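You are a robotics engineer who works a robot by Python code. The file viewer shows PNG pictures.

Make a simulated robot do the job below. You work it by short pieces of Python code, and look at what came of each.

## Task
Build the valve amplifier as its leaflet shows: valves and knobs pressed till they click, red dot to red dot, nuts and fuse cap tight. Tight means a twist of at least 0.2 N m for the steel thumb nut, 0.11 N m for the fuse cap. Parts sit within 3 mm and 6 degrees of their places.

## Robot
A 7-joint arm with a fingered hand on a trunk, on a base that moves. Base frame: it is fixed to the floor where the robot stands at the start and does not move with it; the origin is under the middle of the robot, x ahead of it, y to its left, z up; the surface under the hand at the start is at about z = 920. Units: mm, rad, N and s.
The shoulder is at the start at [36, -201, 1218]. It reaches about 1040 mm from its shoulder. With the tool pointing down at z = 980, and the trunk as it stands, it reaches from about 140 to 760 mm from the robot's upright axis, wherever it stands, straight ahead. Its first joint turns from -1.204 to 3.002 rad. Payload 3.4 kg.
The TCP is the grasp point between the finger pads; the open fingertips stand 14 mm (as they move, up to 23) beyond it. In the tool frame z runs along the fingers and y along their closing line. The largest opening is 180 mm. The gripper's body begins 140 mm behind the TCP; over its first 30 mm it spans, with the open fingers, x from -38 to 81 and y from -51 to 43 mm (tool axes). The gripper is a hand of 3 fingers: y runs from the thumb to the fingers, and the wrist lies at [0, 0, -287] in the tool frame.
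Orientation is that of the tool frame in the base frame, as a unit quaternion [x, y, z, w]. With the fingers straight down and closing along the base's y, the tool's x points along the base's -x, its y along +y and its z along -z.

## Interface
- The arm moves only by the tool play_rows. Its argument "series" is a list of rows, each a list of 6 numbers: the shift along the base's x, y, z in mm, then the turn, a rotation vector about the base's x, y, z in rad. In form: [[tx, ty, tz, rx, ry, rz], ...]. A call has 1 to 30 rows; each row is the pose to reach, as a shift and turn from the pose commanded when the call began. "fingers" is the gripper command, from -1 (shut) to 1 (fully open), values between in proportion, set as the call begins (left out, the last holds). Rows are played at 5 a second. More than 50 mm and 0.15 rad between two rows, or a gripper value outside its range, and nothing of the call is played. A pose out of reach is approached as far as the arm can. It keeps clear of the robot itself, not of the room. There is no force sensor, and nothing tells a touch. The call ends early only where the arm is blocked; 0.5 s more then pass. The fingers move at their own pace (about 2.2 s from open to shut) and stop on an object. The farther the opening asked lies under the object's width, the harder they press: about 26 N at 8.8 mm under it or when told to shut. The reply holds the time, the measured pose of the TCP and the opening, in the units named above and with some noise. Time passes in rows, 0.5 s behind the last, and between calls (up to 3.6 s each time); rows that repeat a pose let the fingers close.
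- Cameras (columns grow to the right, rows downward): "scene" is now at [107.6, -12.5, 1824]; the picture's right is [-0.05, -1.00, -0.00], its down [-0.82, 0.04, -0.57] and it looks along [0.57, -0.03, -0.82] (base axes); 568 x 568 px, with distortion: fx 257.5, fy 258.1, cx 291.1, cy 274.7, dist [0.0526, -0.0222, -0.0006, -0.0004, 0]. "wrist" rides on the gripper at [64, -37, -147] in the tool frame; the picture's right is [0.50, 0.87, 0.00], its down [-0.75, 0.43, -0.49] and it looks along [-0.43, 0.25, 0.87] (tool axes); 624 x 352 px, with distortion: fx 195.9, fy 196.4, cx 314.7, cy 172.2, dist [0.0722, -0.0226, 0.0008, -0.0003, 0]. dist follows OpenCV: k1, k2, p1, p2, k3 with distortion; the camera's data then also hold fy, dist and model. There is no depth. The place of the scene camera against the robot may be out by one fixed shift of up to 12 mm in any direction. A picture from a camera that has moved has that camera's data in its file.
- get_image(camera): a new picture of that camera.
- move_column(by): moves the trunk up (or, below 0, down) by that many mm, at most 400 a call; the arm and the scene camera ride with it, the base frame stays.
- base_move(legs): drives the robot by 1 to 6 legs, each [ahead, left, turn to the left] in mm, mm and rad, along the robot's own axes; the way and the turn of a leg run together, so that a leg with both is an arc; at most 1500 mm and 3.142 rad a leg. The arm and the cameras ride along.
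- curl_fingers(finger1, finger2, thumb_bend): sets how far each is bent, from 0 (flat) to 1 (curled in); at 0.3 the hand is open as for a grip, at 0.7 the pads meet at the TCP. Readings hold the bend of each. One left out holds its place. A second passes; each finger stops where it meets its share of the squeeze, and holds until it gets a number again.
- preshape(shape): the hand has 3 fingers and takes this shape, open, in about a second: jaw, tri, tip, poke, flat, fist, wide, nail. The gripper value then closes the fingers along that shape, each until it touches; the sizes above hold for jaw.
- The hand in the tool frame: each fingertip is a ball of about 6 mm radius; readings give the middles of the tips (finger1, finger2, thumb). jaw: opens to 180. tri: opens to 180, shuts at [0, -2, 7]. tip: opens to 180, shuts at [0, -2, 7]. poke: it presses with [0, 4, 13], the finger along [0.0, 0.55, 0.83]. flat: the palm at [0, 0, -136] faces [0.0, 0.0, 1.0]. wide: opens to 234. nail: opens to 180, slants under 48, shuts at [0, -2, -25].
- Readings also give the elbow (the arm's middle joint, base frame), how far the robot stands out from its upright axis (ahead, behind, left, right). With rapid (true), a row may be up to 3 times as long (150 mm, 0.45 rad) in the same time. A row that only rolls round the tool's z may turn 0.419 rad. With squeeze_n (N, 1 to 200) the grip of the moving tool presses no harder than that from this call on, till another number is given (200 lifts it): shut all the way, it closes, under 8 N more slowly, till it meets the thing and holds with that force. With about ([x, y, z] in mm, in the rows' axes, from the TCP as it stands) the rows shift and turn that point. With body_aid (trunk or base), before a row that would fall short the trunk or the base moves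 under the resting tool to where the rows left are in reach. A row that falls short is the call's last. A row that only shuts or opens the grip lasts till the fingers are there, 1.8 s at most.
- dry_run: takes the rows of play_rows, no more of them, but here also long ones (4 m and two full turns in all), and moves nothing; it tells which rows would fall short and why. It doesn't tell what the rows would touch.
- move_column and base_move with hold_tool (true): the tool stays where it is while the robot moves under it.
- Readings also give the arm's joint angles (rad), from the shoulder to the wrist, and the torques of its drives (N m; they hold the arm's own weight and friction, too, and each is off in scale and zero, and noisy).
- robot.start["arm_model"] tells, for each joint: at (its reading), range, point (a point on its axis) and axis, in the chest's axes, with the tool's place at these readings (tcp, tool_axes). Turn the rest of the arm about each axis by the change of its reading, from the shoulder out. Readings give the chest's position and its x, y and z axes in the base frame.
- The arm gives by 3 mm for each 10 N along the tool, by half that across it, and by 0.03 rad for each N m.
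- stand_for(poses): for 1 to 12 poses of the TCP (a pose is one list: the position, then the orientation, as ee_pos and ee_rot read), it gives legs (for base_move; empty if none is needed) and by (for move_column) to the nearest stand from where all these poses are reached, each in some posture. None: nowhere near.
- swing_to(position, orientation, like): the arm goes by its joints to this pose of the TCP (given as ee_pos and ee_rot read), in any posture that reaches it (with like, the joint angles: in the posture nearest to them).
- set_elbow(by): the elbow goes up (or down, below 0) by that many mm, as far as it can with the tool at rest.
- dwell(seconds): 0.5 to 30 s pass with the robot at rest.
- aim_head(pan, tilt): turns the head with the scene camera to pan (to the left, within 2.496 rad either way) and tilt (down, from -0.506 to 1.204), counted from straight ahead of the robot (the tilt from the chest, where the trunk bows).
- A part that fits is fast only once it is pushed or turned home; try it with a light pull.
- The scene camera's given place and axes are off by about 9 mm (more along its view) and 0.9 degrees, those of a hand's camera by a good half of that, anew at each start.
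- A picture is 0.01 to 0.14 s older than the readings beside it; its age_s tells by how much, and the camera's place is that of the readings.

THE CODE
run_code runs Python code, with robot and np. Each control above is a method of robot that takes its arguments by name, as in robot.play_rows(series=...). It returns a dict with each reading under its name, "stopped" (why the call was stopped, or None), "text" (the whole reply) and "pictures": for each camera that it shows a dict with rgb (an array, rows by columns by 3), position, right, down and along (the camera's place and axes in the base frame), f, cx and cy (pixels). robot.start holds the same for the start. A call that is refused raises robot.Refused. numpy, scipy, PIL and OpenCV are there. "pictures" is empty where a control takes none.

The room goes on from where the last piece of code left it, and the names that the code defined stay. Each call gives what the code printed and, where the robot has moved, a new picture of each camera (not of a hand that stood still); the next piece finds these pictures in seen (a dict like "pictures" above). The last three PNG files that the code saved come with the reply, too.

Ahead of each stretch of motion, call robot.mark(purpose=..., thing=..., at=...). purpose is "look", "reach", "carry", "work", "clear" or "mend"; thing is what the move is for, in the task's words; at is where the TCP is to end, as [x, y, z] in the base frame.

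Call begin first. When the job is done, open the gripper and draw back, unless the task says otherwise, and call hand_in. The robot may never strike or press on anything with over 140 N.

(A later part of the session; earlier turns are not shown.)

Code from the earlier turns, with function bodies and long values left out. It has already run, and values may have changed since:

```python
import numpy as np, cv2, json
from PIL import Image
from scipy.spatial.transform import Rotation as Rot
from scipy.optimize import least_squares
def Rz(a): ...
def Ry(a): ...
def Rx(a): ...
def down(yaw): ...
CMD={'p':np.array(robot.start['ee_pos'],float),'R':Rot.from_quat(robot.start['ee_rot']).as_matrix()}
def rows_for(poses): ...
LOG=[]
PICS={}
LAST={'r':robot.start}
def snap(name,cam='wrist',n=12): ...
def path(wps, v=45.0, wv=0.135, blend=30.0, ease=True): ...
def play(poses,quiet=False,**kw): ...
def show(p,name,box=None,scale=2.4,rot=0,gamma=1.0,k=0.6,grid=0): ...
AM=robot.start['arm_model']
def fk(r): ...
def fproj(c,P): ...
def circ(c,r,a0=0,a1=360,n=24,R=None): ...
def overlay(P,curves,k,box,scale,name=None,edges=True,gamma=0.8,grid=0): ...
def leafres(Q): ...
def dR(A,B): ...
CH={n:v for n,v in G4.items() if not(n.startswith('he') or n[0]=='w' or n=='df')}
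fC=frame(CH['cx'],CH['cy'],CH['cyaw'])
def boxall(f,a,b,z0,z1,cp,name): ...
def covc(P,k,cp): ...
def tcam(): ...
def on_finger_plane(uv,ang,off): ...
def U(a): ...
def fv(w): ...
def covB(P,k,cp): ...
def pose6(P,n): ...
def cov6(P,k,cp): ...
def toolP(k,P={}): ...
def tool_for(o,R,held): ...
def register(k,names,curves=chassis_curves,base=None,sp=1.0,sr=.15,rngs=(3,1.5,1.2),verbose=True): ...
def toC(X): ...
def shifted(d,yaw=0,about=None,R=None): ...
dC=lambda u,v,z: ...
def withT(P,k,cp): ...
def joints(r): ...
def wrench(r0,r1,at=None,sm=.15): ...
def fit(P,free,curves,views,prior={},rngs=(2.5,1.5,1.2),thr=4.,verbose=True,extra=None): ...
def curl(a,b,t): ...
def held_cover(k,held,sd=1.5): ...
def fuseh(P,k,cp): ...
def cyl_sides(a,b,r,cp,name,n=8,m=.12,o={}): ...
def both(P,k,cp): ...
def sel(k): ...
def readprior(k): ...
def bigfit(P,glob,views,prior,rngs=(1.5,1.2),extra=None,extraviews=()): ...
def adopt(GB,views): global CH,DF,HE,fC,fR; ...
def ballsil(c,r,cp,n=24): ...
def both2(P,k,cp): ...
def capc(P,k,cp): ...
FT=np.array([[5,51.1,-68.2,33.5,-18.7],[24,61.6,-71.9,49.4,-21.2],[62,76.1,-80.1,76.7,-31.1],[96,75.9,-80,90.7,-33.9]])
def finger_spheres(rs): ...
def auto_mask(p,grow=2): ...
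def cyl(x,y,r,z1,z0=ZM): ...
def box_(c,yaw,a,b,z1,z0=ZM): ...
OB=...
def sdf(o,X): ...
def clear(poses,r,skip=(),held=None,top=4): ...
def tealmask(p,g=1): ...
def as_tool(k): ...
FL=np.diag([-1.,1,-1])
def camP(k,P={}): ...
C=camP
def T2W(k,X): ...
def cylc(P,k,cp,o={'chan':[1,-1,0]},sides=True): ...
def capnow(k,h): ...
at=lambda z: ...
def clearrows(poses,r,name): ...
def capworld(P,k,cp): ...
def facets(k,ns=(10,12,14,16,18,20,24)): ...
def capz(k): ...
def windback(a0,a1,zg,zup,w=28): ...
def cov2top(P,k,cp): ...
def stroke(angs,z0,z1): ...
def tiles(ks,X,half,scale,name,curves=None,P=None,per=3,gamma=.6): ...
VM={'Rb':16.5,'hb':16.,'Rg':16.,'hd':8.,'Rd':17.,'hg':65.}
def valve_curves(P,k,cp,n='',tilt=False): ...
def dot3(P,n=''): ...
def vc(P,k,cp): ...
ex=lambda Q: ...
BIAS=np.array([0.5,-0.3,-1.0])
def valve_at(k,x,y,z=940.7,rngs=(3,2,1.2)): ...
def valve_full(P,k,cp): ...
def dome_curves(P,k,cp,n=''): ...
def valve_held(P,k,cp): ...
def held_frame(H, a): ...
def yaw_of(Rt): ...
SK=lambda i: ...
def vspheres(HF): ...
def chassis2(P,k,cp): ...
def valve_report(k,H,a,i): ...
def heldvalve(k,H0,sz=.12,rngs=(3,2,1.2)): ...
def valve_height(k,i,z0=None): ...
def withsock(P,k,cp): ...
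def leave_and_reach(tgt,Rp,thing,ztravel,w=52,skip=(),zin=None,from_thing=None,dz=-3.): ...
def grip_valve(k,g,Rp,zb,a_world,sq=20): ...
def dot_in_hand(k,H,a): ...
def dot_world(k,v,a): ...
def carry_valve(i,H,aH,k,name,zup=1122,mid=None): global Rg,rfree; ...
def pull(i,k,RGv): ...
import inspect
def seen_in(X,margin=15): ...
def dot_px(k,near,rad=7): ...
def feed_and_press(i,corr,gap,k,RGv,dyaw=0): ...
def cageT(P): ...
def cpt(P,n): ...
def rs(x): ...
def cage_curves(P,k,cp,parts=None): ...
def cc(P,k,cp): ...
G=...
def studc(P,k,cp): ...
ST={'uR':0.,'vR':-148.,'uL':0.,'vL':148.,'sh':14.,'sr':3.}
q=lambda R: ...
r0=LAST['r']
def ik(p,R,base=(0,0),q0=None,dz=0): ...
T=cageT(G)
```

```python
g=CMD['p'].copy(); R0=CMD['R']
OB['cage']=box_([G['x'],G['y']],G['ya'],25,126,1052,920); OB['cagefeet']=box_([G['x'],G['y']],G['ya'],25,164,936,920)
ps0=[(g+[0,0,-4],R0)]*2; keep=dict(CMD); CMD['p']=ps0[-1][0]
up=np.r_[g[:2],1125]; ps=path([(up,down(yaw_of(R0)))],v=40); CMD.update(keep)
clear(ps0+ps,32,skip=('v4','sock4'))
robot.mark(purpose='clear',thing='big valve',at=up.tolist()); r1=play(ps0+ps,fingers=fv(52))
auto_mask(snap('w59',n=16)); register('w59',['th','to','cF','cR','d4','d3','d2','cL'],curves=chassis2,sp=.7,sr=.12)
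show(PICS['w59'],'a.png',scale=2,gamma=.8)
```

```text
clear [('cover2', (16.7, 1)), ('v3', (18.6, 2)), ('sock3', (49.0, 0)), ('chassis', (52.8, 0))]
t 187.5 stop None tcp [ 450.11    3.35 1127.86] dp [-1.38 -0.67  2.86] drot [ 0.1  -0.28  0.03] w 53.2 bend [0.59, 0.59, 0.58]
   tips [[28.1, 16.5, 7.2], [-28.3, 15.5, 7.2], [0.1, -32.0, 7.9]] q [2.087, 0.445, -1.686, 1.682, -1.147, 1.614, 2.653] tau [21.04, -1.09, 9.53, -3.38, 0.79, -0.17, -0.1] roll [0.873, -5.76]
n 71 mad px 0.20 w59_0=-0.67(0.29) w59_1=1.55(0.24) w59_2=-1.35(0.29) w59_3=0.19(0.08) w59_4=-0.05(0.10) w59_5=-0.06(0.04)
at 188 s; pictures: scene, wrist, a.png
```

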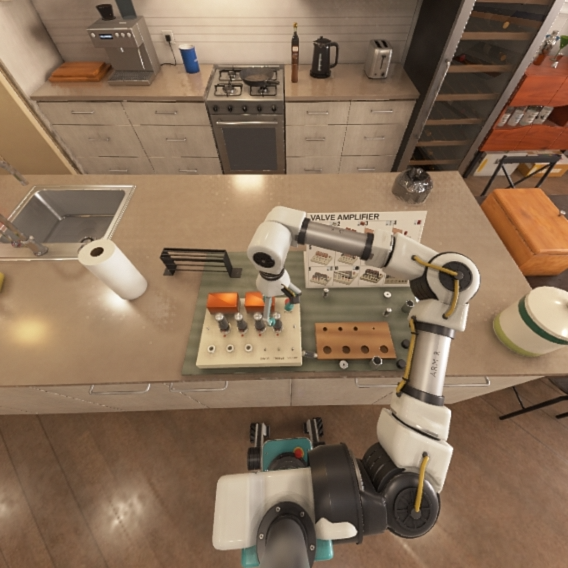

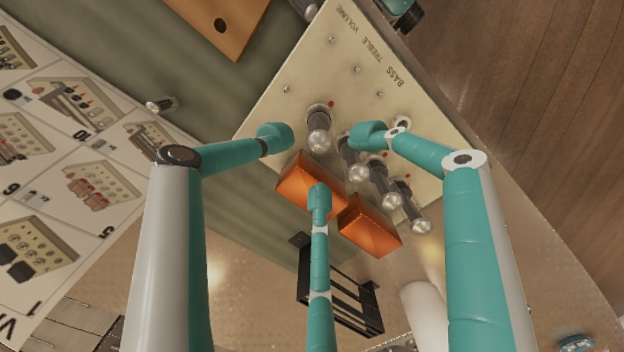

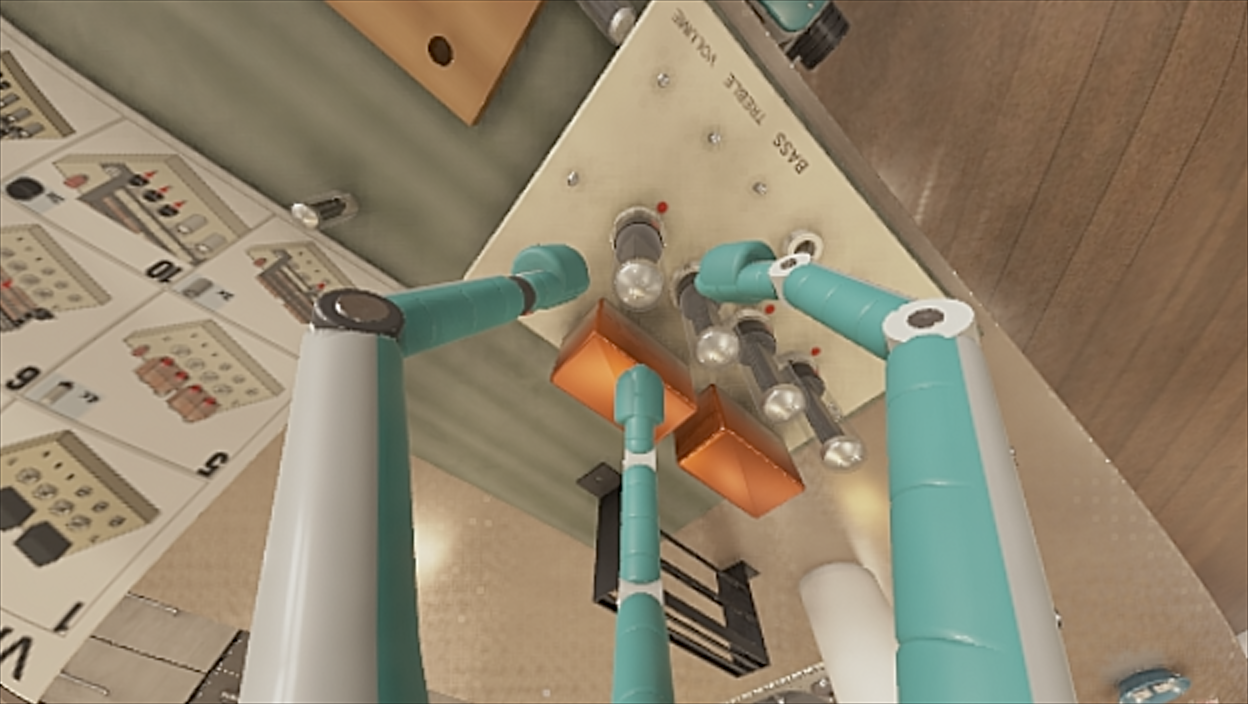

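```python
def vall(P,k,cp):
    d={}
    for i in (1,2,3,4):
        s=SK(i); Q={**VM,'x':s[0],'y':s[1],'z':s[2]+.3,'a':177.2}
        d['dot%d'%i]=dot3(Q)[None]; d['do%d'%i]=dome_curves(Q,k,cp)['dome']
    return d
overlay({},vall,'w59',(300,95,440,240),8,'a.png',edges=False,gamma=.6)
for k in ('w59','w54c','w53','w50c'):
  for i in (1,2,4):
    s=SK(i)
    try: dot_world(k,{**VM,'x':s[0],'y':s[1],'z':s[2]+.3},177)
    except Exception as e: print(k,i,'-')
```

```text
w59 1 -
w59 2 -
w59 dot 179.67656304701708 px [329.29 107.91] res [-2.42  2.84]
w54c dot 180.78736503648705 px [403.87 190.68] res [ 0.56 -0.8 ]
w54c dot 179.7913550906929 px [369.77 162.47] res [ 0.42 -0.58]
w54c 4 -
w53 dot 182.41687714077185 px [399.2  182.96] res [ 0.47 -0.71]
w53 2 -
w53 4 -
w50c dot 180.9265407543726 px [370.38 161.66] res [ 0.47 -0.64]
w50c dot 178.35707016627538 px [331.36 127.86] res [ 0.37 -0.44]
w50c 4 -
at 188 s; pictures: a.png
```

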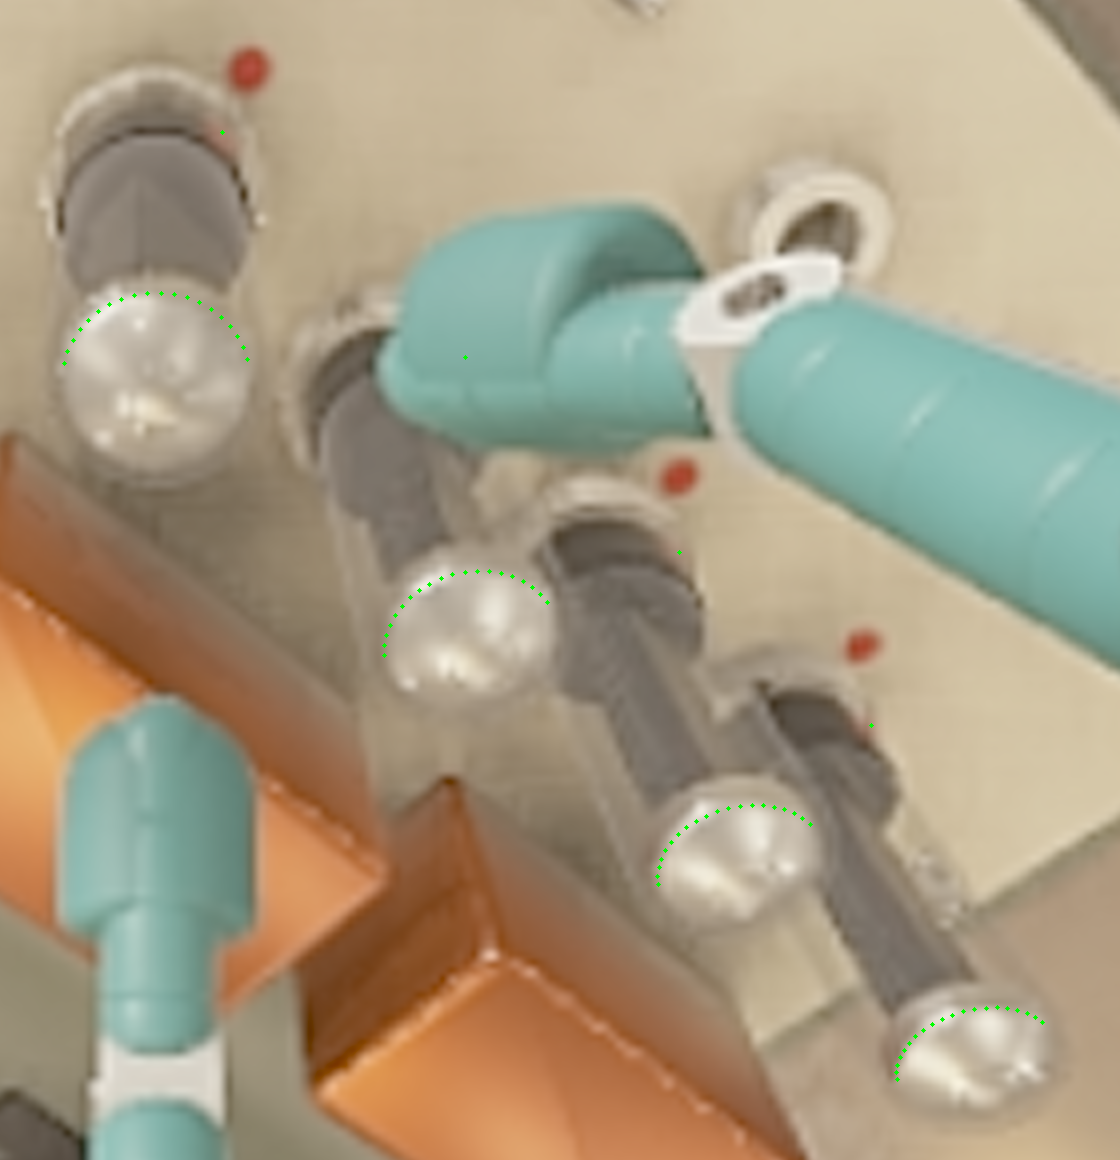

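```python
print(OB['towel'])
robot.mark(purpose='reach',thing='cage',at=[737,311,1046])
before=dict(LAST['r']); cmd_before=(CMD['p'].copy(),CMD['R'].copy())
r=robot.base_move(legs=[[15,400,0]]); LAST['r']=r; LOG.append({k:v for k,v in r.items() if k!='pictures'}); print(r['text'])
```

```text
('c', array([640, 560]), 70, 930.0, 1200)
t: 190.2
ee_pos: [462.9, 398.1, 1126.3]
ee_rot: [-0.072, 0.997, 0.002, 0.002]
width: 53.2
shape: jaw
bend: [0.58, 0.59, 0.58]
fingertips: [[28.1, 16.5, 7.2], [-28.3, 15.5, 7.2], [0.1, -32.0, 7.9]]
joint angles: [2.086, 0.452, -1.686, 1.688, -1.15, 1.613, 2.649]
joint torques: [20.95, -1.59, 9.7, -3.58, 0.92, -0.16, -0.07]
elbow: [371.8, 56.3, 1387.8]
trunk travel left (down, up): [-334.0, 208.0]
robot x, y, heading: [14.1, 395.8, 0.0]
stands out: [557.0, 261.0, 248.0, 415.0]
chest position: [33.2, 392.6, 1227.8]
chest axes: [[0.9988, 0.0014, -0.0494], [-0.0013, 1.0, 0.0032], [0.0494, -0.0032, 0.9988]]
head pan, tilt: [-0.052, 0.963]
at 190 s; pictures: scene, wrist
```

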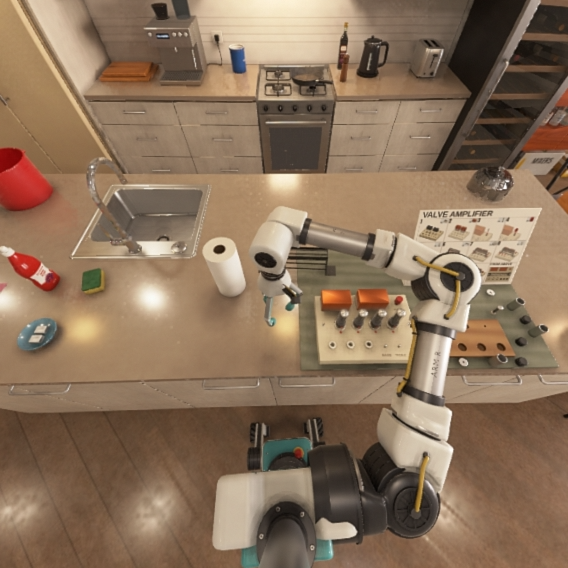

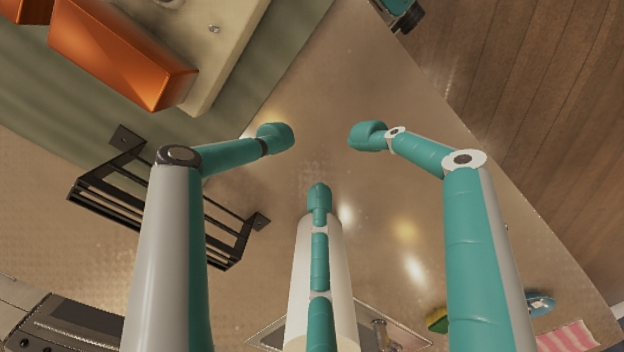

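```python
def base_shift(before,after,n_ref=None):
    print('chest',np.array(after['chest position'])-before['chest position'],'base',np.array(after['robot x, y, heading'])-before['robot x, y, heading'],'tcp',np.array(after['ee_pos'])-before['ee_pos'])
base_shift(before,r)
print(np.array([l['robot x, y, heading'] for l in LOG[-12:-1] if 'robot x, y, heading' in l]).T)
print(np.array([l['chest position'] for l in LOG[-12:-1]]).T)
CMD['p']=cmd_before[0]+[13.9,395.6,0]
auto_mask(snap('w60',n=16)); snap('s60','scene',n=16)
register('w60',['cL','cB','cF','so1','sh1','th1','to1'],curves=chassis2,sp=1.5,sr=.15)
def cc2(P,k,cp):
    d=cage_curves(P,k,cp)
    for n in ('holeL','holeR','tsf'): d.pop(n,None)
    return d
G2=fit(G,['x','y','z','ya','rx','ry'],cc2,['w60'],rngs=(3,1.5,1.2)); print({k:round(G[k],2) for k in ['x','y','z','ya','rx','ry']})
overlay(G2,lambda P,k,cp:{**cc2(P,k,cp),**chassis2(CH,k,cp)},'w60',(40,0,300,290),4.5,'a.png',gamma=.6)
print(toolP('w60')[0],CMD['p'])
```

```text
chest [ 14.9 395.9   1.2] base [ 13.8 396.5   0. ] tcp [ 15.  394.2  -1.5]
[[ 0.4  0.3  0.3  0.3  0.3  0.3  0.3  0.3  0.2  0.3  0.3]
 [-0.6 -0.7 -0.6 -0.7 -0.7 -0.8 -0.7 -0.7 -0.7 -0.7 -0.7]
 [-0.  -0.  -0.  -0.  -0.  -0.  -0.  -0.  -0.  -0.  -0. ]]
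[[  18.8   17.8   17.2   17.2   17.2   18.3   17.8   15.6   16.7   18.9   18.3]
 [  -2.9   -3.5   -6.8   -6.7   -6.8   -2.9   -3.1   -4.2   -3.9   -2.8   -3.3]
 [1229.4 1229.7 1226.9 1226.9 1226.9 1228.4 1228.5 1227.4 1228.  1227.2 1226.6]]
n 12 mad px 0.17 w60_0=-0.09(1.50) w60_1=-1.86(0.60) w60_2=0.54(1.45) w60_3=-0.06(0.14) w60_4=-0.02(0.15) w60_5=-0.10(0.10)
n 125 mad px 0.18 x=745.60(0.21) y=309.51(0.08) z=926.77(0.14) ya=-7.92(0.09) rx=-2.12(0.06) ry=-0.18(0.18)
{'x': 746.74, 'y': 309.59, 'z': 927.08, 'ya': -8.04, 'rx': -2.07, 'ry': -0.33}
[ 464.62  398.62 1127.23] [ 465.4   399.62 1125.  ]
at 190 s; pictures: a.png
```

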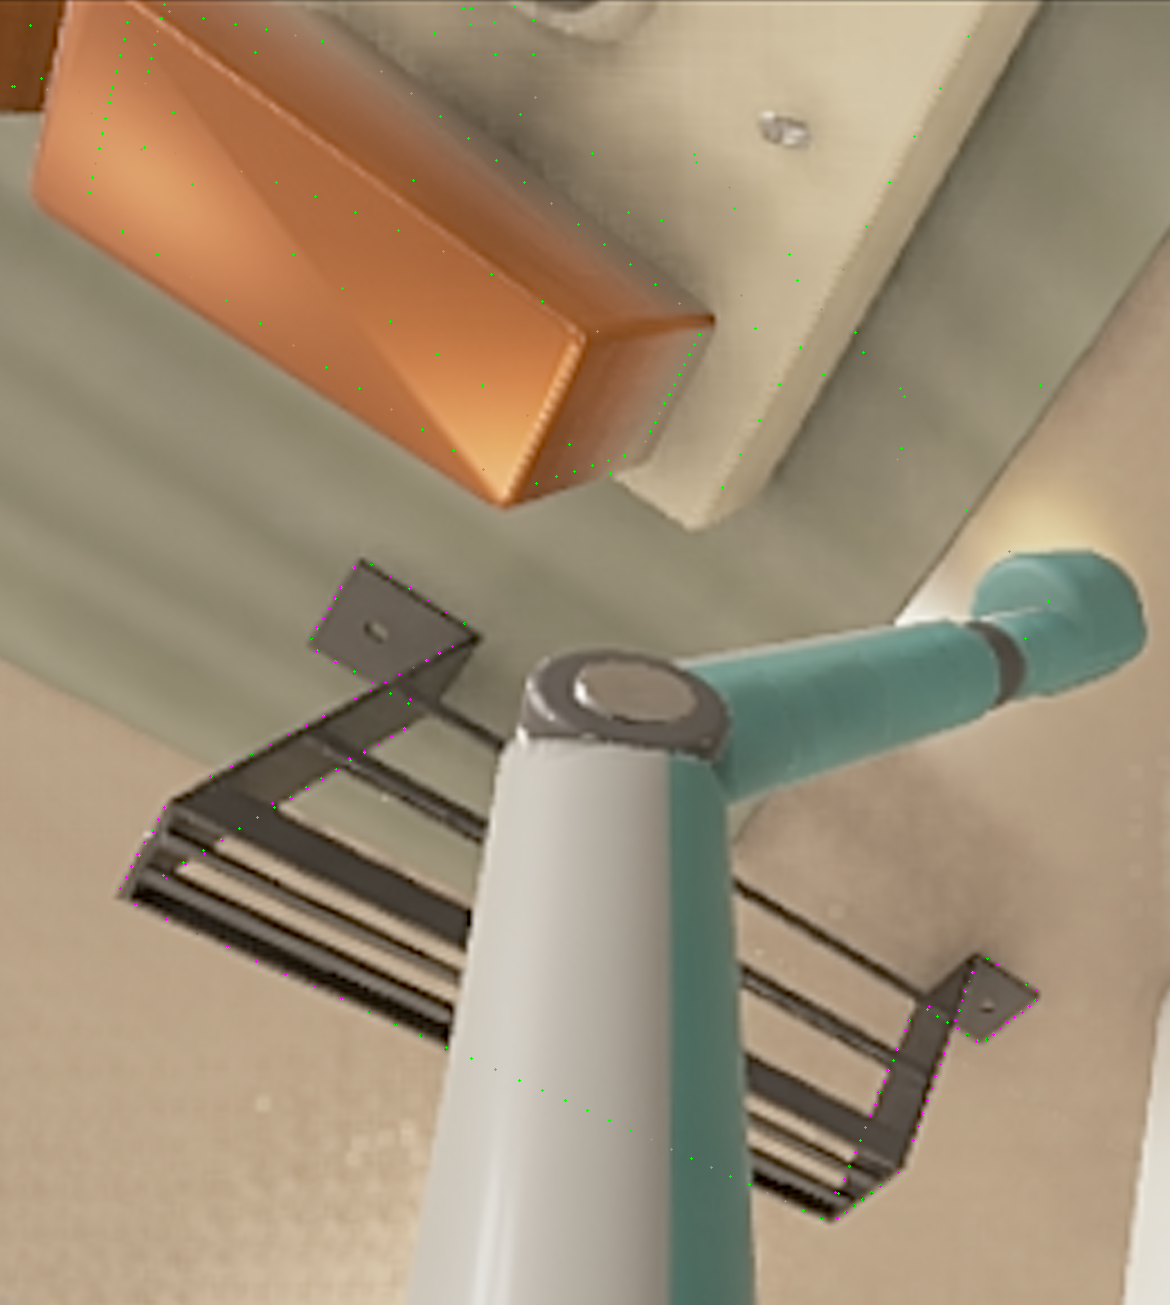

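```python
Gm={**G,**{n:(G[n]+G2[n])/2 for n in ['x','y','z','ya','rx','ry']}}
Rc=Rz(Gm['ya'])@Ry(Gm['ry'])@Rx(Gm['rx']); Rp=Rc@down(90); tg=cageT(Gm)([-10.6,0,G['H']-2]); g=tg+BIAS; print(g)
ps=path([(g+Rc@[0,0,48],Rp),(g+[0,0,4],Rp)],v=40,wv=.145,blend=22)+[(g,Rp)]*3
clear(ps,54)
print(robot.dry_run(series=rows_for(ps))['text'])
robot.mark(purpose='reach',thing='cage',at=tg.tolist())
r=play(ps,fingers=fv(96))
auto_mask(snap('w61',n=16))
def cc3(P,k,cp):
    d=cage_curves(P,k,cp)
    for n in ('holeL','holeR'): d.pop(n,None)
    return d
G3=fit(Gm,['x','y','z','ya','rx','ry'],cc3,['w61'],rngs=(3,1.5,1.2))
Pt,Rt=toolP('w61'); Rc3=Rz(G3['ya'])@Ry(G3['ry'])@Rx(G3['rx']); print('tcp in cage',Rc3.T@(Pt-cageT(G3)([0,0,0])),np.degrees(Rot.from_matrix(Rc3.T@Rt@down(90).T).as_rotvec()))
overlay(G3,cc3,'w61',(130,0,500,352),3.5,'a.png',gamma=.6)
```

```text
[ 736.25  315.12 1045.08]
clear [('cage', (4.2, 11)), ('towel', (51.3, 4)), ('cover1', (93.4, 6)), ('cagefeet', (95.1, 11))]
every row is in reach
fingertips at the last pose, as now bent (base frame): [[714.0, 290.0, 1040.0], [722.0, 346.0, 1039.0], [766.0, 311.0, 1040.0]]
t 193.7 stop None tcp [ 735.09  316.32 1047.74] dp [-1.16  1.2   2.65] drot [ 0.15 -0.05  0.07] w 93.9 bend [0.49, 0.49, 0.49]
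   tips [[47.1, 27.7, 6.5], [-47.3, 27.1, 7.0], [0.2, -53.9, 7.2]] q [1.82, 0.211, -1.716, 0.658, -1.403, 1.677, 0.578] tau [28.76, -0.32, 7.11, -1.08, 0.79, -0.08, -0.03] roll [2.443, -3.491]
n 107 mad px 0.38 x=747.11(0.18) y=310.78(0.14) z=929.04(0.14) ya=-7.61(0.04) rx=-3.27(0.12) ry=0.09(0.09)
tcp in cage [-12.83  -2.88 118.7 ] [ 1.33 -0.36 -0.32]
at 194 s; pictures: scene, wrist, a.png
```

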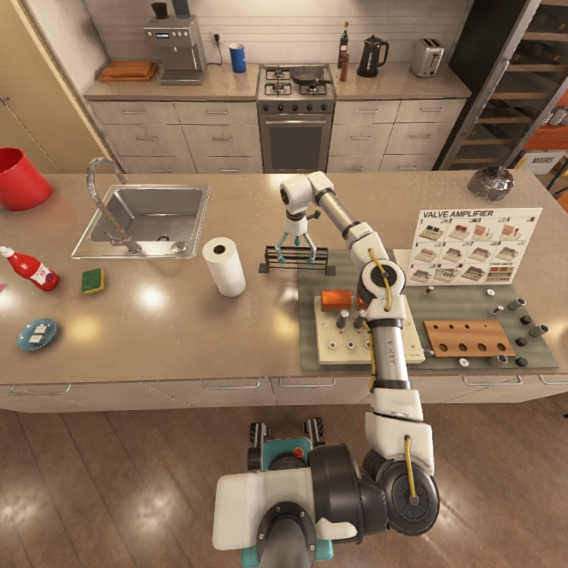

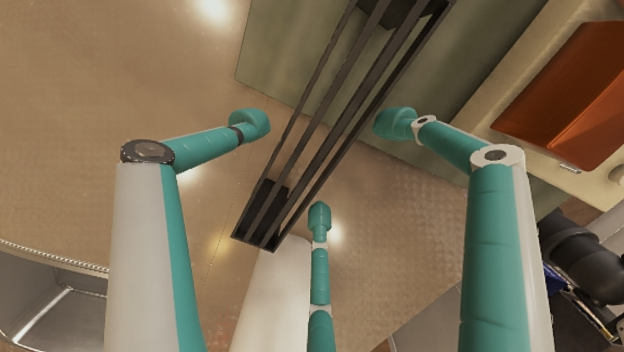

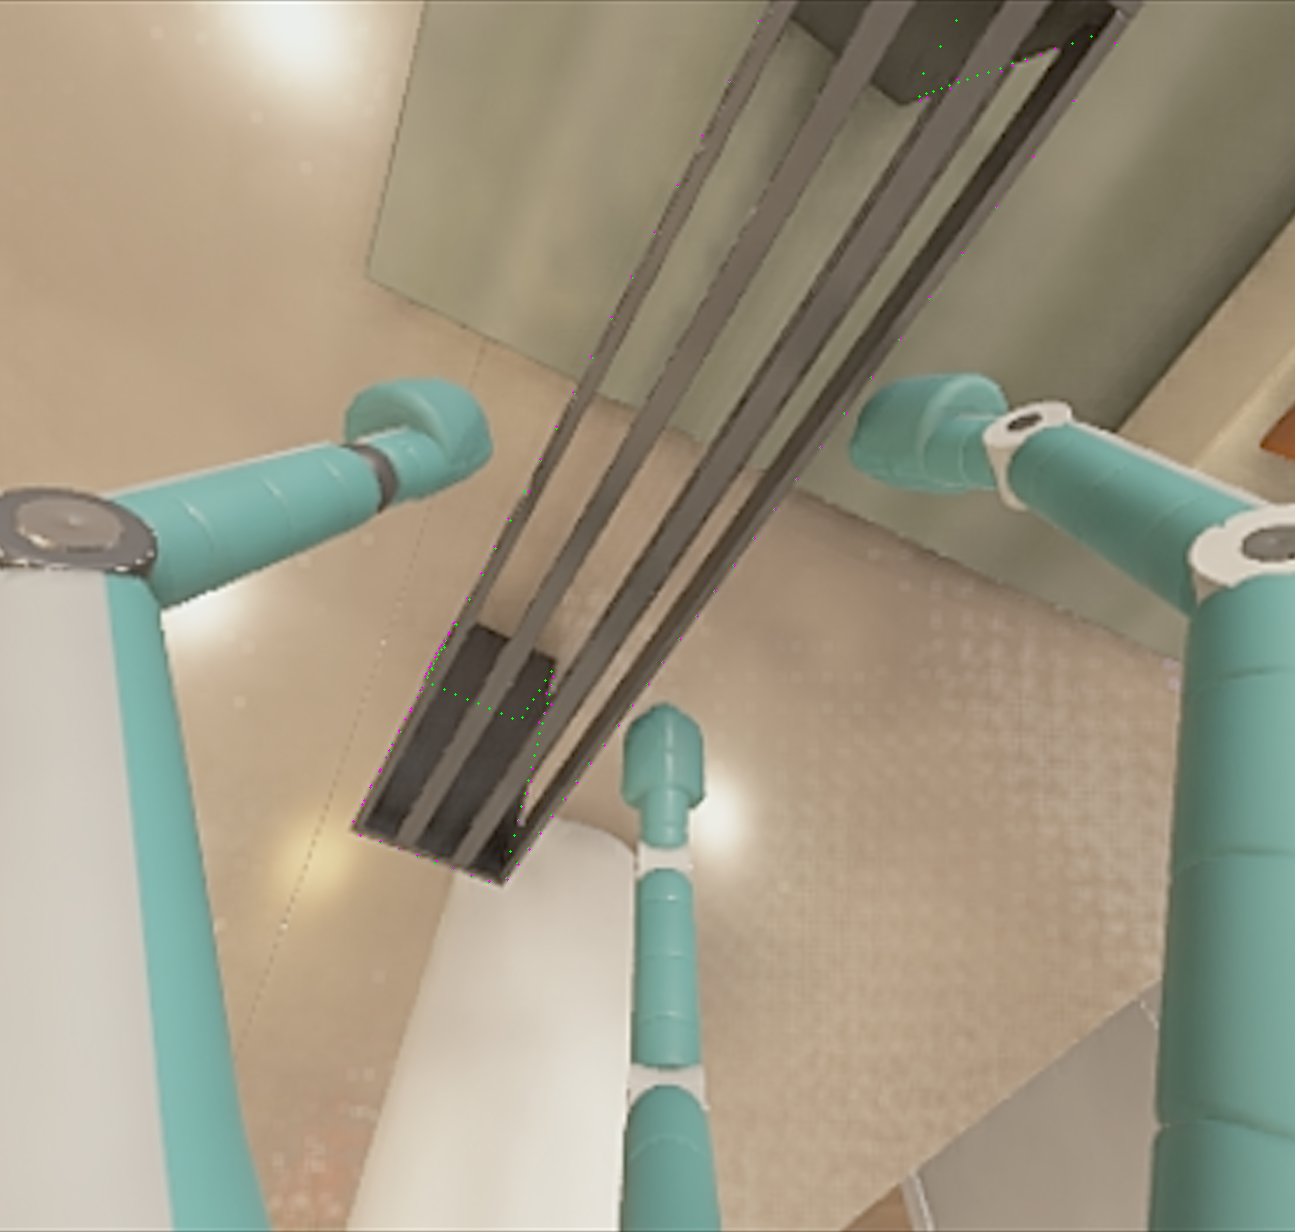

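```python
def cage_in(P,k,cp):
    T=cageT(P); a,L,H,tp=P['a'],P['L'],P['H'],P['tp']; d={}; Li=L-tp
    ln=lambda p,q,n=10,m=.08:T(np.array(p,float)+np.linspace(m,1-m,n)[:,None]*(np.array(q,float)-np.array(p,float)))
    d['tsb']=ln([a,-L,H],[a,L,H],40,.02); d['tsf']=ln([-a,-L,H],[-a,L,H],40,.02); d['teL']=ln([-a,L,H],[a,L,H],12)
    for sv,N in((-1,'R'),(1,'L')):
        d['ib'+N+'1']=ln([-a,sv*Li,0],[-a+P['g%s0'%N],sv*Li,0],7,.15); d['ib'+N+'2']=ln([P['g%s1'%N],sv*Li,0],[P['g%s2'%N],sv*Li,0],7,.1)
    d['vRf1']=ln([-a,-Li,0],[-a,-Li,14],6,.15); d['vRf2']=ln([-a,-Li,62],[-a,-Li,80],6,.1)
    d['vLf1']=ln([-a,Li,0],[-a,Li,30],7,.1); d['vLf2']=ln([-a,Li,84],[-a,Li,104],5,.1)
    return d
def cage_any(P,k,cp):
    if k in('w61',): return cage_in(P,k,cp)
    d=cc2(P,k,cp) if k=='w60' else cc(P,k,cp); return d
Gm.update(tp=3.,gR0=9,gR1=0,gR2=20,gL0=14,gL1=5,gL2=20)
ns=['w61_%d'%i for i in range(6)]+['w60_%d'%i for i in range(6)]
G4=fit({**Gm,**{n:0. for n in ns}},['x','y','z','ya','rx','ry','a','L','F','H','tp']+ns,cage_any,['w14','w16','w40','w48','w49a','w53','w5','w30','w60','w61'],{n:(0,.8 if n[-1]<'3' else .12) for n in ns},rngs=(2.5,1.5,1.2))
print({n:round(float(np.mean(v)),2) for (kk,n),v in fit.R.items() if kk=='w61'})
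a=overlay(G4,cage_in,'w61',(345,0,460,50),10,gamma=.5); b=overlay(G4,cage_in,'w61',(205,165,320,260),10,gamma=.5); Image.fromarray(np.vstack([a,b])).save('a.png')
```

```text
n 975 mad px 0.30 x=746.33(0.08) y=309.43(0.06) z=927.42(0.09) ya=-7.93(0.02) rx=-1.99(0.02) ry=-0.18(0.05) a=24.85(0.03) L=121.56(0.08) F=163.02(0.09) H=121.03(0.07) tp=2.19(0.08) w61_0=-0.96(0.10) w61_1=-1.76(0.23) w61_2=-0.81(0.13) w61_3=0.02(0.09) w61_4=-0.02(0.07) w61_5=0.00(0.04) w60_0=1.46(0.32) w60_1=-1.80(0.41) w60_2=0.23(0.43) w60_3=-0.02(0.05) w60_4=-0.07(0.08) w60_5=-0.18(0.06)
{'tsb': -0.28, 'tsf': 0.09, 'teL': -0.02, 'ibR1': 0.0, 'ibR2': 0.18, 'ibL1': -0.18, 'ibL2': -0.07, 'vRf1': 0.09, 'vRf2': -0.29, 'vLf1': 0.02, 'vLf2': 0.07}
at 194 s; pictures: a.png
```

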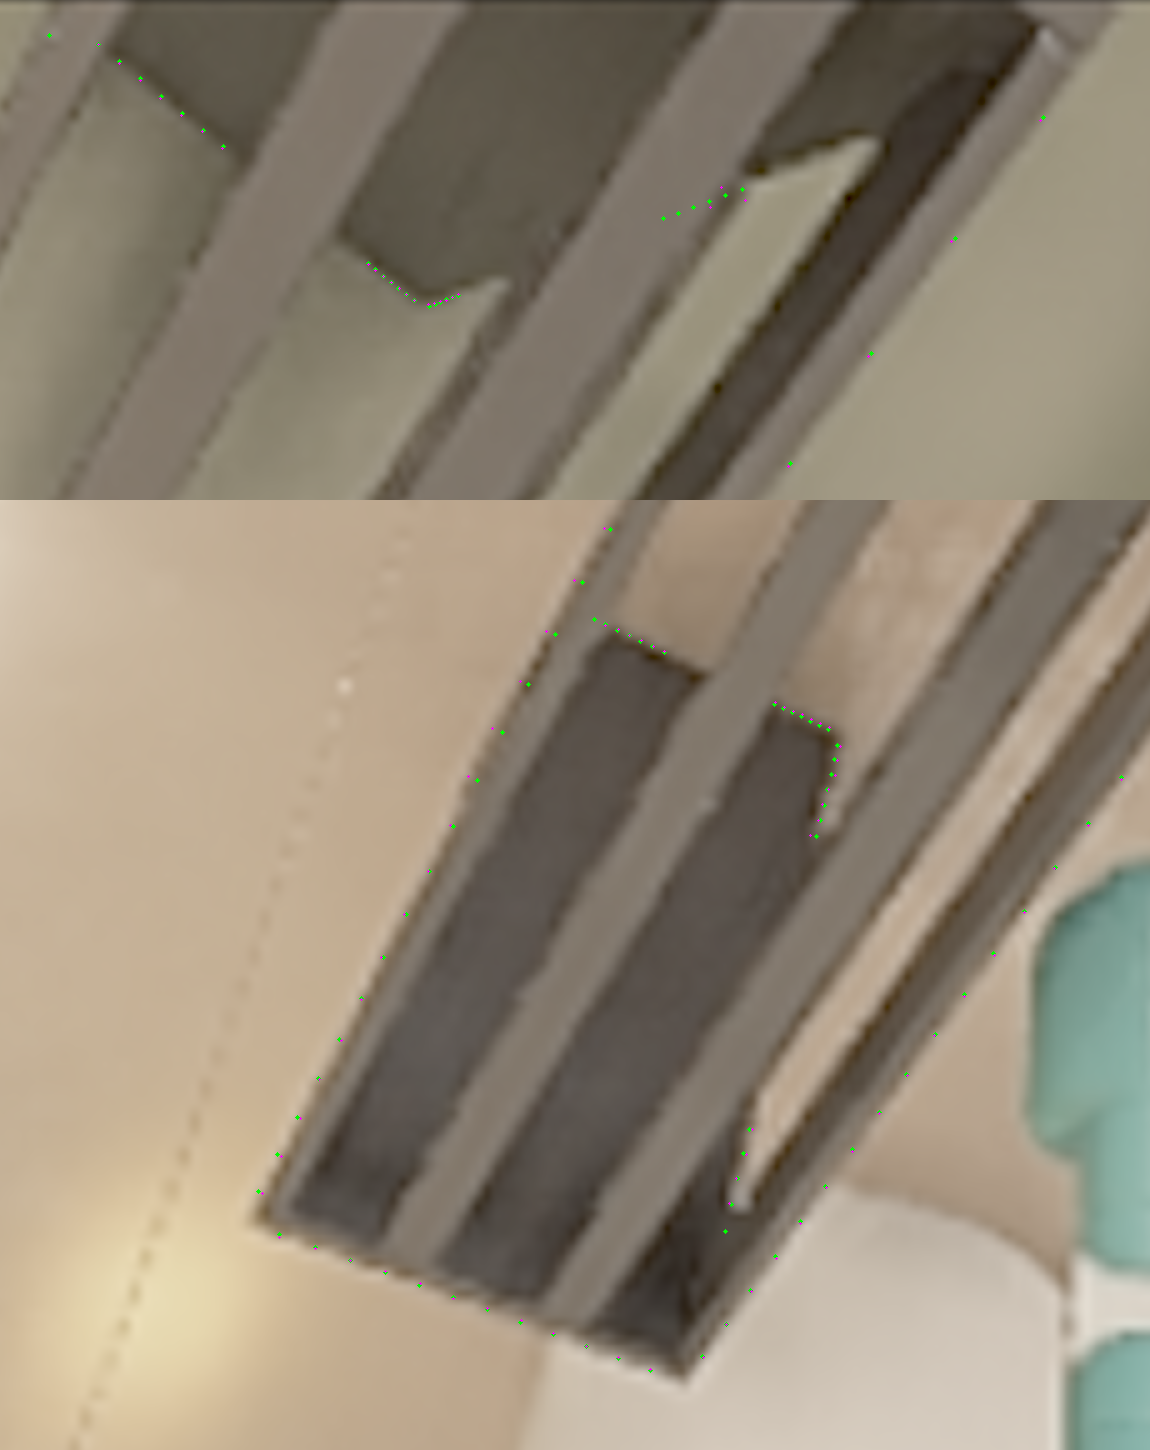

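```python
PICS['w61']['dp']=np.array([G4['w61_%d'%i] for i in range(6)]); G={k:v for k,v in G4.items() if not k.startswith('w6')}
Rcg=lambda P:Rz(P['ya'])@Ry(P['ry'])@Rx(P['rx'])
Pt,Rt=toolP('w61'); loc=Rcg(G).T@(Pt-cageT(G)([0,0,0])); print('tcp in cage',loc,np.degrees(Rot.from_matrix(Rcg(G).T@Rt@down(90).T).as_rotvec()))
g=CMD['p']+Rcg(G)@[(-10.6-loc[0])*.8,0,min(0,119-loc[2])]; Rp=CMD['R']; print(g-CMD['p'])
rfree0=LAST['r']
r=play([(g,Rp)]*2,fingers=fv(72),squeeze_n=200,quiet=True)
r=play([(g,Rp)]*4,fingers=fv(54)); print(wrench(rfree0,r)[0])
auto_mask(snap('w62',n=16))
```

```text
tcp in cage [-12.41  -0.76 119.6 ] [ 0.07 -0.11  0.01]
[ 1.43 -0.22 -0.59]
t 196.5 stop None tcp [ 735.11  315.96 1046.36] dp [-2.57  1.07  1.86] drot [ 0.17 -0.06  0.08] w 58.6 bend [0.62, 0.62, 0.54]
   tips [[19.2, 16.8, 4.7], [-18.1, 15.8, 6.2], [-0.2, -40.3, 5.5]] q [1.819, 0.209, -1.717, 0.654, -1.403, 1.677, 0.576] tau [29.68, -0.2, 7.18, -1.25, 0.8, -0.08, 0.01] roll [2.443, -3.491]
[-0.09  0.15 -1.12  0.    0.    0.04]
at 196 s; pictures: scene, wrist
```

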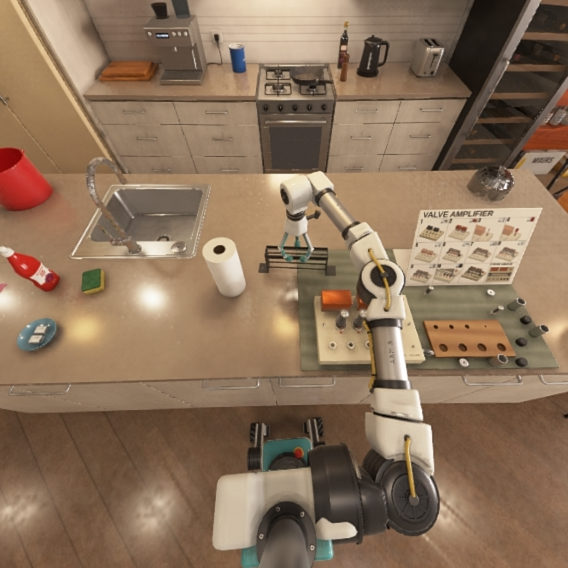

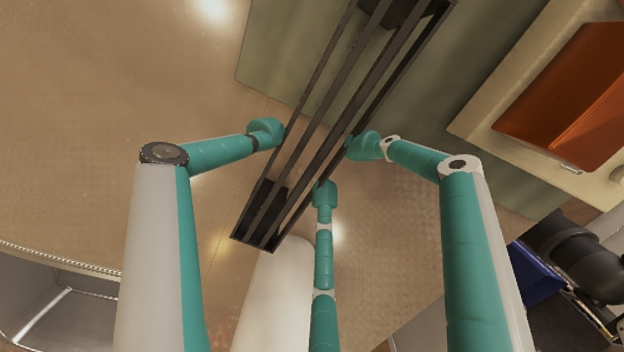

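```python
g=CMD['p'].copy(); R0=CMD['R']; r_g=LAST['r']
robot.mark(purpose='carry',thing='cage',at=[445.6,95.7,1099.])
ps=[(g+[0,0,5],R0),(g+[0,0,16],R0)]+[(g+d,Rz(1.)@down(82.1)) for d in ([-2,-2,36],[-8,-10,62],[-14,-20,78],[-14,-20,78])]
r=play(ps); print(wrench(r_g,r)[0])
auto_mask(snap('w63',n=20))
def cage_tool0(k,Gw):
    Pt,Rt=toolP(k); A=FL@Rt.T; o=A@(cageT(Gw)([0,0,0])-Pt); e=Rot.from_matrix(A@Rcg(Gw)).as_euler('ZYX',degrees=True)
    return {**Gw,'x':o[0],'y':o[1],'z':o[2],'ya':e[0],'ry':e[1],'rx':e[2]}
def cage_in(P,k,cp):
    T=cageT(P); a,L,H,tp=P['a'],P['L'],P['H'],P['tp']; d={}; Li=L-tp
    ln=lambda p,q,n=10,m=.08:T(np.array(p,float)+np.linspace(m,1-m,n)[:,None]*(np.array(q,float)-np.array(p,float)))
    d['tsb']=ln([a,-L,H],[a,L,H],40,.02); d['tsf']=ln([-a,-L,H],[-a,L,H],40,.02); d['teL']=ln([-a,L,H],[a,L,H],12)
    for sv,N in((-1,'R'),(1,'L')):
        d['ib'+N+'1']=ln([-a,sv*Li,0],[-a+P['g%s0'%N],sv*Li,0],7,.15); d['ib'+N+'2']=ln([P['g%s1'%N],sv*Li,0],[P['g%s2'%N],sv*Li,0],7,.1)
    d['vRf1']=ln([-a,-Li,0],[-a,-Li,16],6,.15); d['vRf2']=ln([-a,-Li,80],[-a,-Li,98],6,.1)
    d['vLf1']=ln([-a,Li,0],[-a,Li,26],7,.1); d['vLf2']=ln([-a,Li,80],[-a,Li,98],5,.1)
    return d
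F6=['x','y','z','ya','rx','ry']
H0=cage_tool0('w61',G); print({n:round(H0[n],2) for n in F6})
HC=fit(H0,F6,cage_in,[as_tool('w62')],rngs=(3,2,1.2)); HC=fit(HC,F6,cage_in,[as_tool('w63')],rngs=(3,2,1.2)); print({n:round(float(np.mean(v)),2) for (kk,n),v in fit.R.items()})
a=overlay(HC,cage_in,'w63T',(345,0,460,50),10,gamma=.5); b=overlay(HC,cage_in,'w63T',(205,165,320,260),10,gamma=.5); Image.fromarray(np.vstack([a,b])).save('a.png')
```

```text
t 198.3 stop None tcp [ 719.95  297.12 1125.65] dp [-3.74  2.22  3.16] drot [0.1  0.08 0.01] w 59.9 bend [0.62, 0.62, 0.53]
   tips [[21.1, 13.6, 5.7], [-20.5, 14.2, 5.4], [0.6, -41.9, 7.2]] q [1.916, 0.265, -1.676, 0.684, -1.368, 1.777, 0.546] tau [30.42, -0.69, 8.05, -1.63, 0.95, -0.2, -0.01] roll [2.443, -3.491]
[-0.36 -0.39 -1.6   0.   -0.01 -0.02]
{'x': np.float64(0.61), 'y': np.float64(-12.17), 'z': np.float64(-119.62), 'ya': np.float64(-90.01), 'rx': np.float64(-0.07), 'ry': np.float64(0.11)}
n 127 mad px 0.40 x=0.99(0.07) y=-12.14(0.14) z=-118.26(0.11) ya=-90.01(0.03) rx=-0.59(0.08) ry=0.34(0.07)
n 90 mad px 0.34 x=-0.49(0.10) y=-16.07(0.16) z=-119.51(0.12) ya=-91.11(0.04) rx=0.32(0.11) ry=-1.41(0.08)
{'tsb': 0.05, 'tsf': -0.31, 'teL': 0.15, 'ibR1': -0.24, 'ibR2': 0.71, 'ibL1': -0.11, 'ibL2': -0.05, 'vRf1': 0.08, 'vRf2': 0.44, 'vLf1': 0.15, 'vLf2': 0.79}
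at 198 s; pictures: scene, wrist, a.png
```

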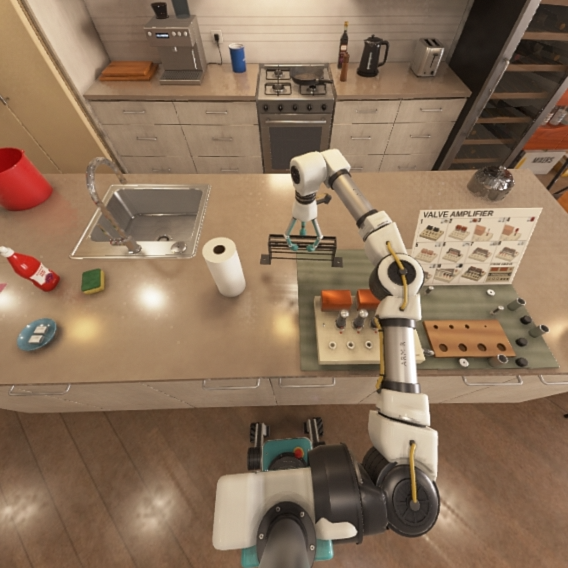

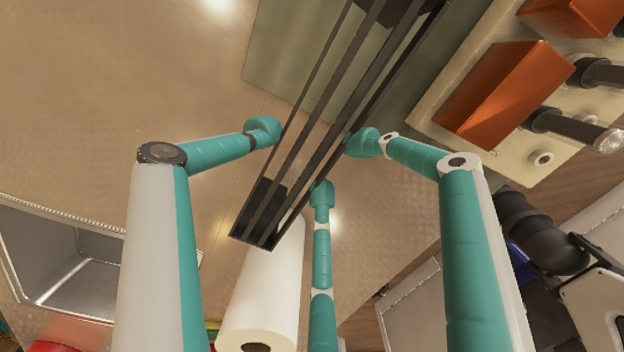

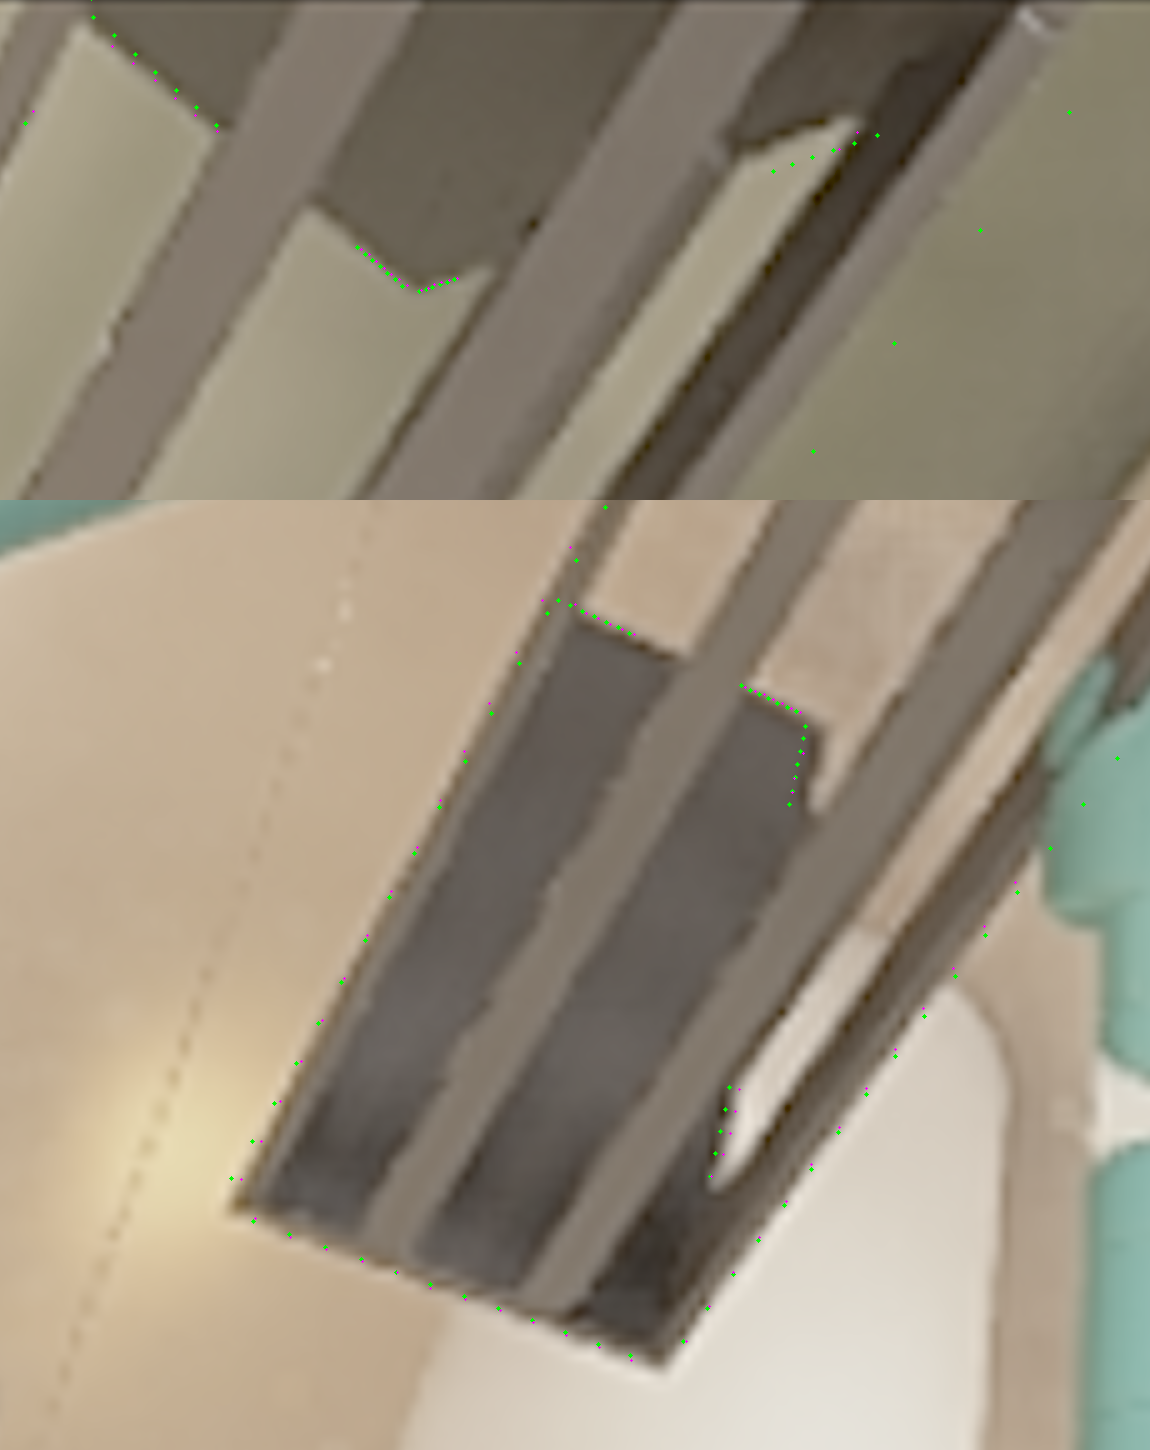

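```python
a_,L_,H_,Li=G['a'],G['L'],G['H'],G['L']-G['tp']
pts={(-a_,-Li,0):(386.55,28.55),(-a_,Li,0):(286.75,187.55),(a_,L_,H_):(227.75,235.55),(-a_,L_,H_):(271.15,251.35),(-a_,-Li,H_):(450.5,3.5)}
def rs(x):
    P={**H0,**dict(zip(F6,x))}; return np.r_[np.concatenate([fproj(C('w63T'),cageT(P)(X))[0]-u for X,u in pts.items()]),(x[2]+118.5)*.5]
s=least_squares(rs,[H0[n] for n in F6]); print(s.x,s.fun)
HC=fit({**H0,**dict(zip(F6,s.x))},F6,cage_in,['w63T'],rngs=(2,1.5,1.2)); print({n:round(float(np.mean(v)),2) for (kk,n),v in fit.R.items()})
a=overlay(HC,cage_in,'w63T',(345,0,460,50),10,gamma=.5); b=overlay(HC,cage_in,'w63T',(205,165,320,260),10,gamma=.5); Image.fromarray(np.vstack([a,b])).save('a.png')
overlay(HC,cage_in,'w63T',(230,40,440,230),6,'b.png',gamma=.5)
```

```text
[   0.08  -14.08 -119.57  -89.99   -0.48    0.17] [-0.49  0.01  0.96 -0.54 -0.67 -0.07  0.15  0.37  0.21  0.09 -0.53]
n 126 mad px 0.15 x=0.08(0.06) y=-14.16(0.13) z=-119.62(0.09) ya=-90.13(0.03) rx=-0.19(0.07) ry=0.18(0.07)
{'tsb': 0.09, 'tsf': -0.1, 'teL': 0.06, 'ibR1': -0.07, 'ibR2': 0.05, 'ibL1': -0.01, 'ibL2': 0.09, 'vRf1': -0.06, 'vRf2': 0.14, 'vLf1': 0.06, 'vLf2': -0.21}
at 198 s; pictures: a.png, b.png
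```

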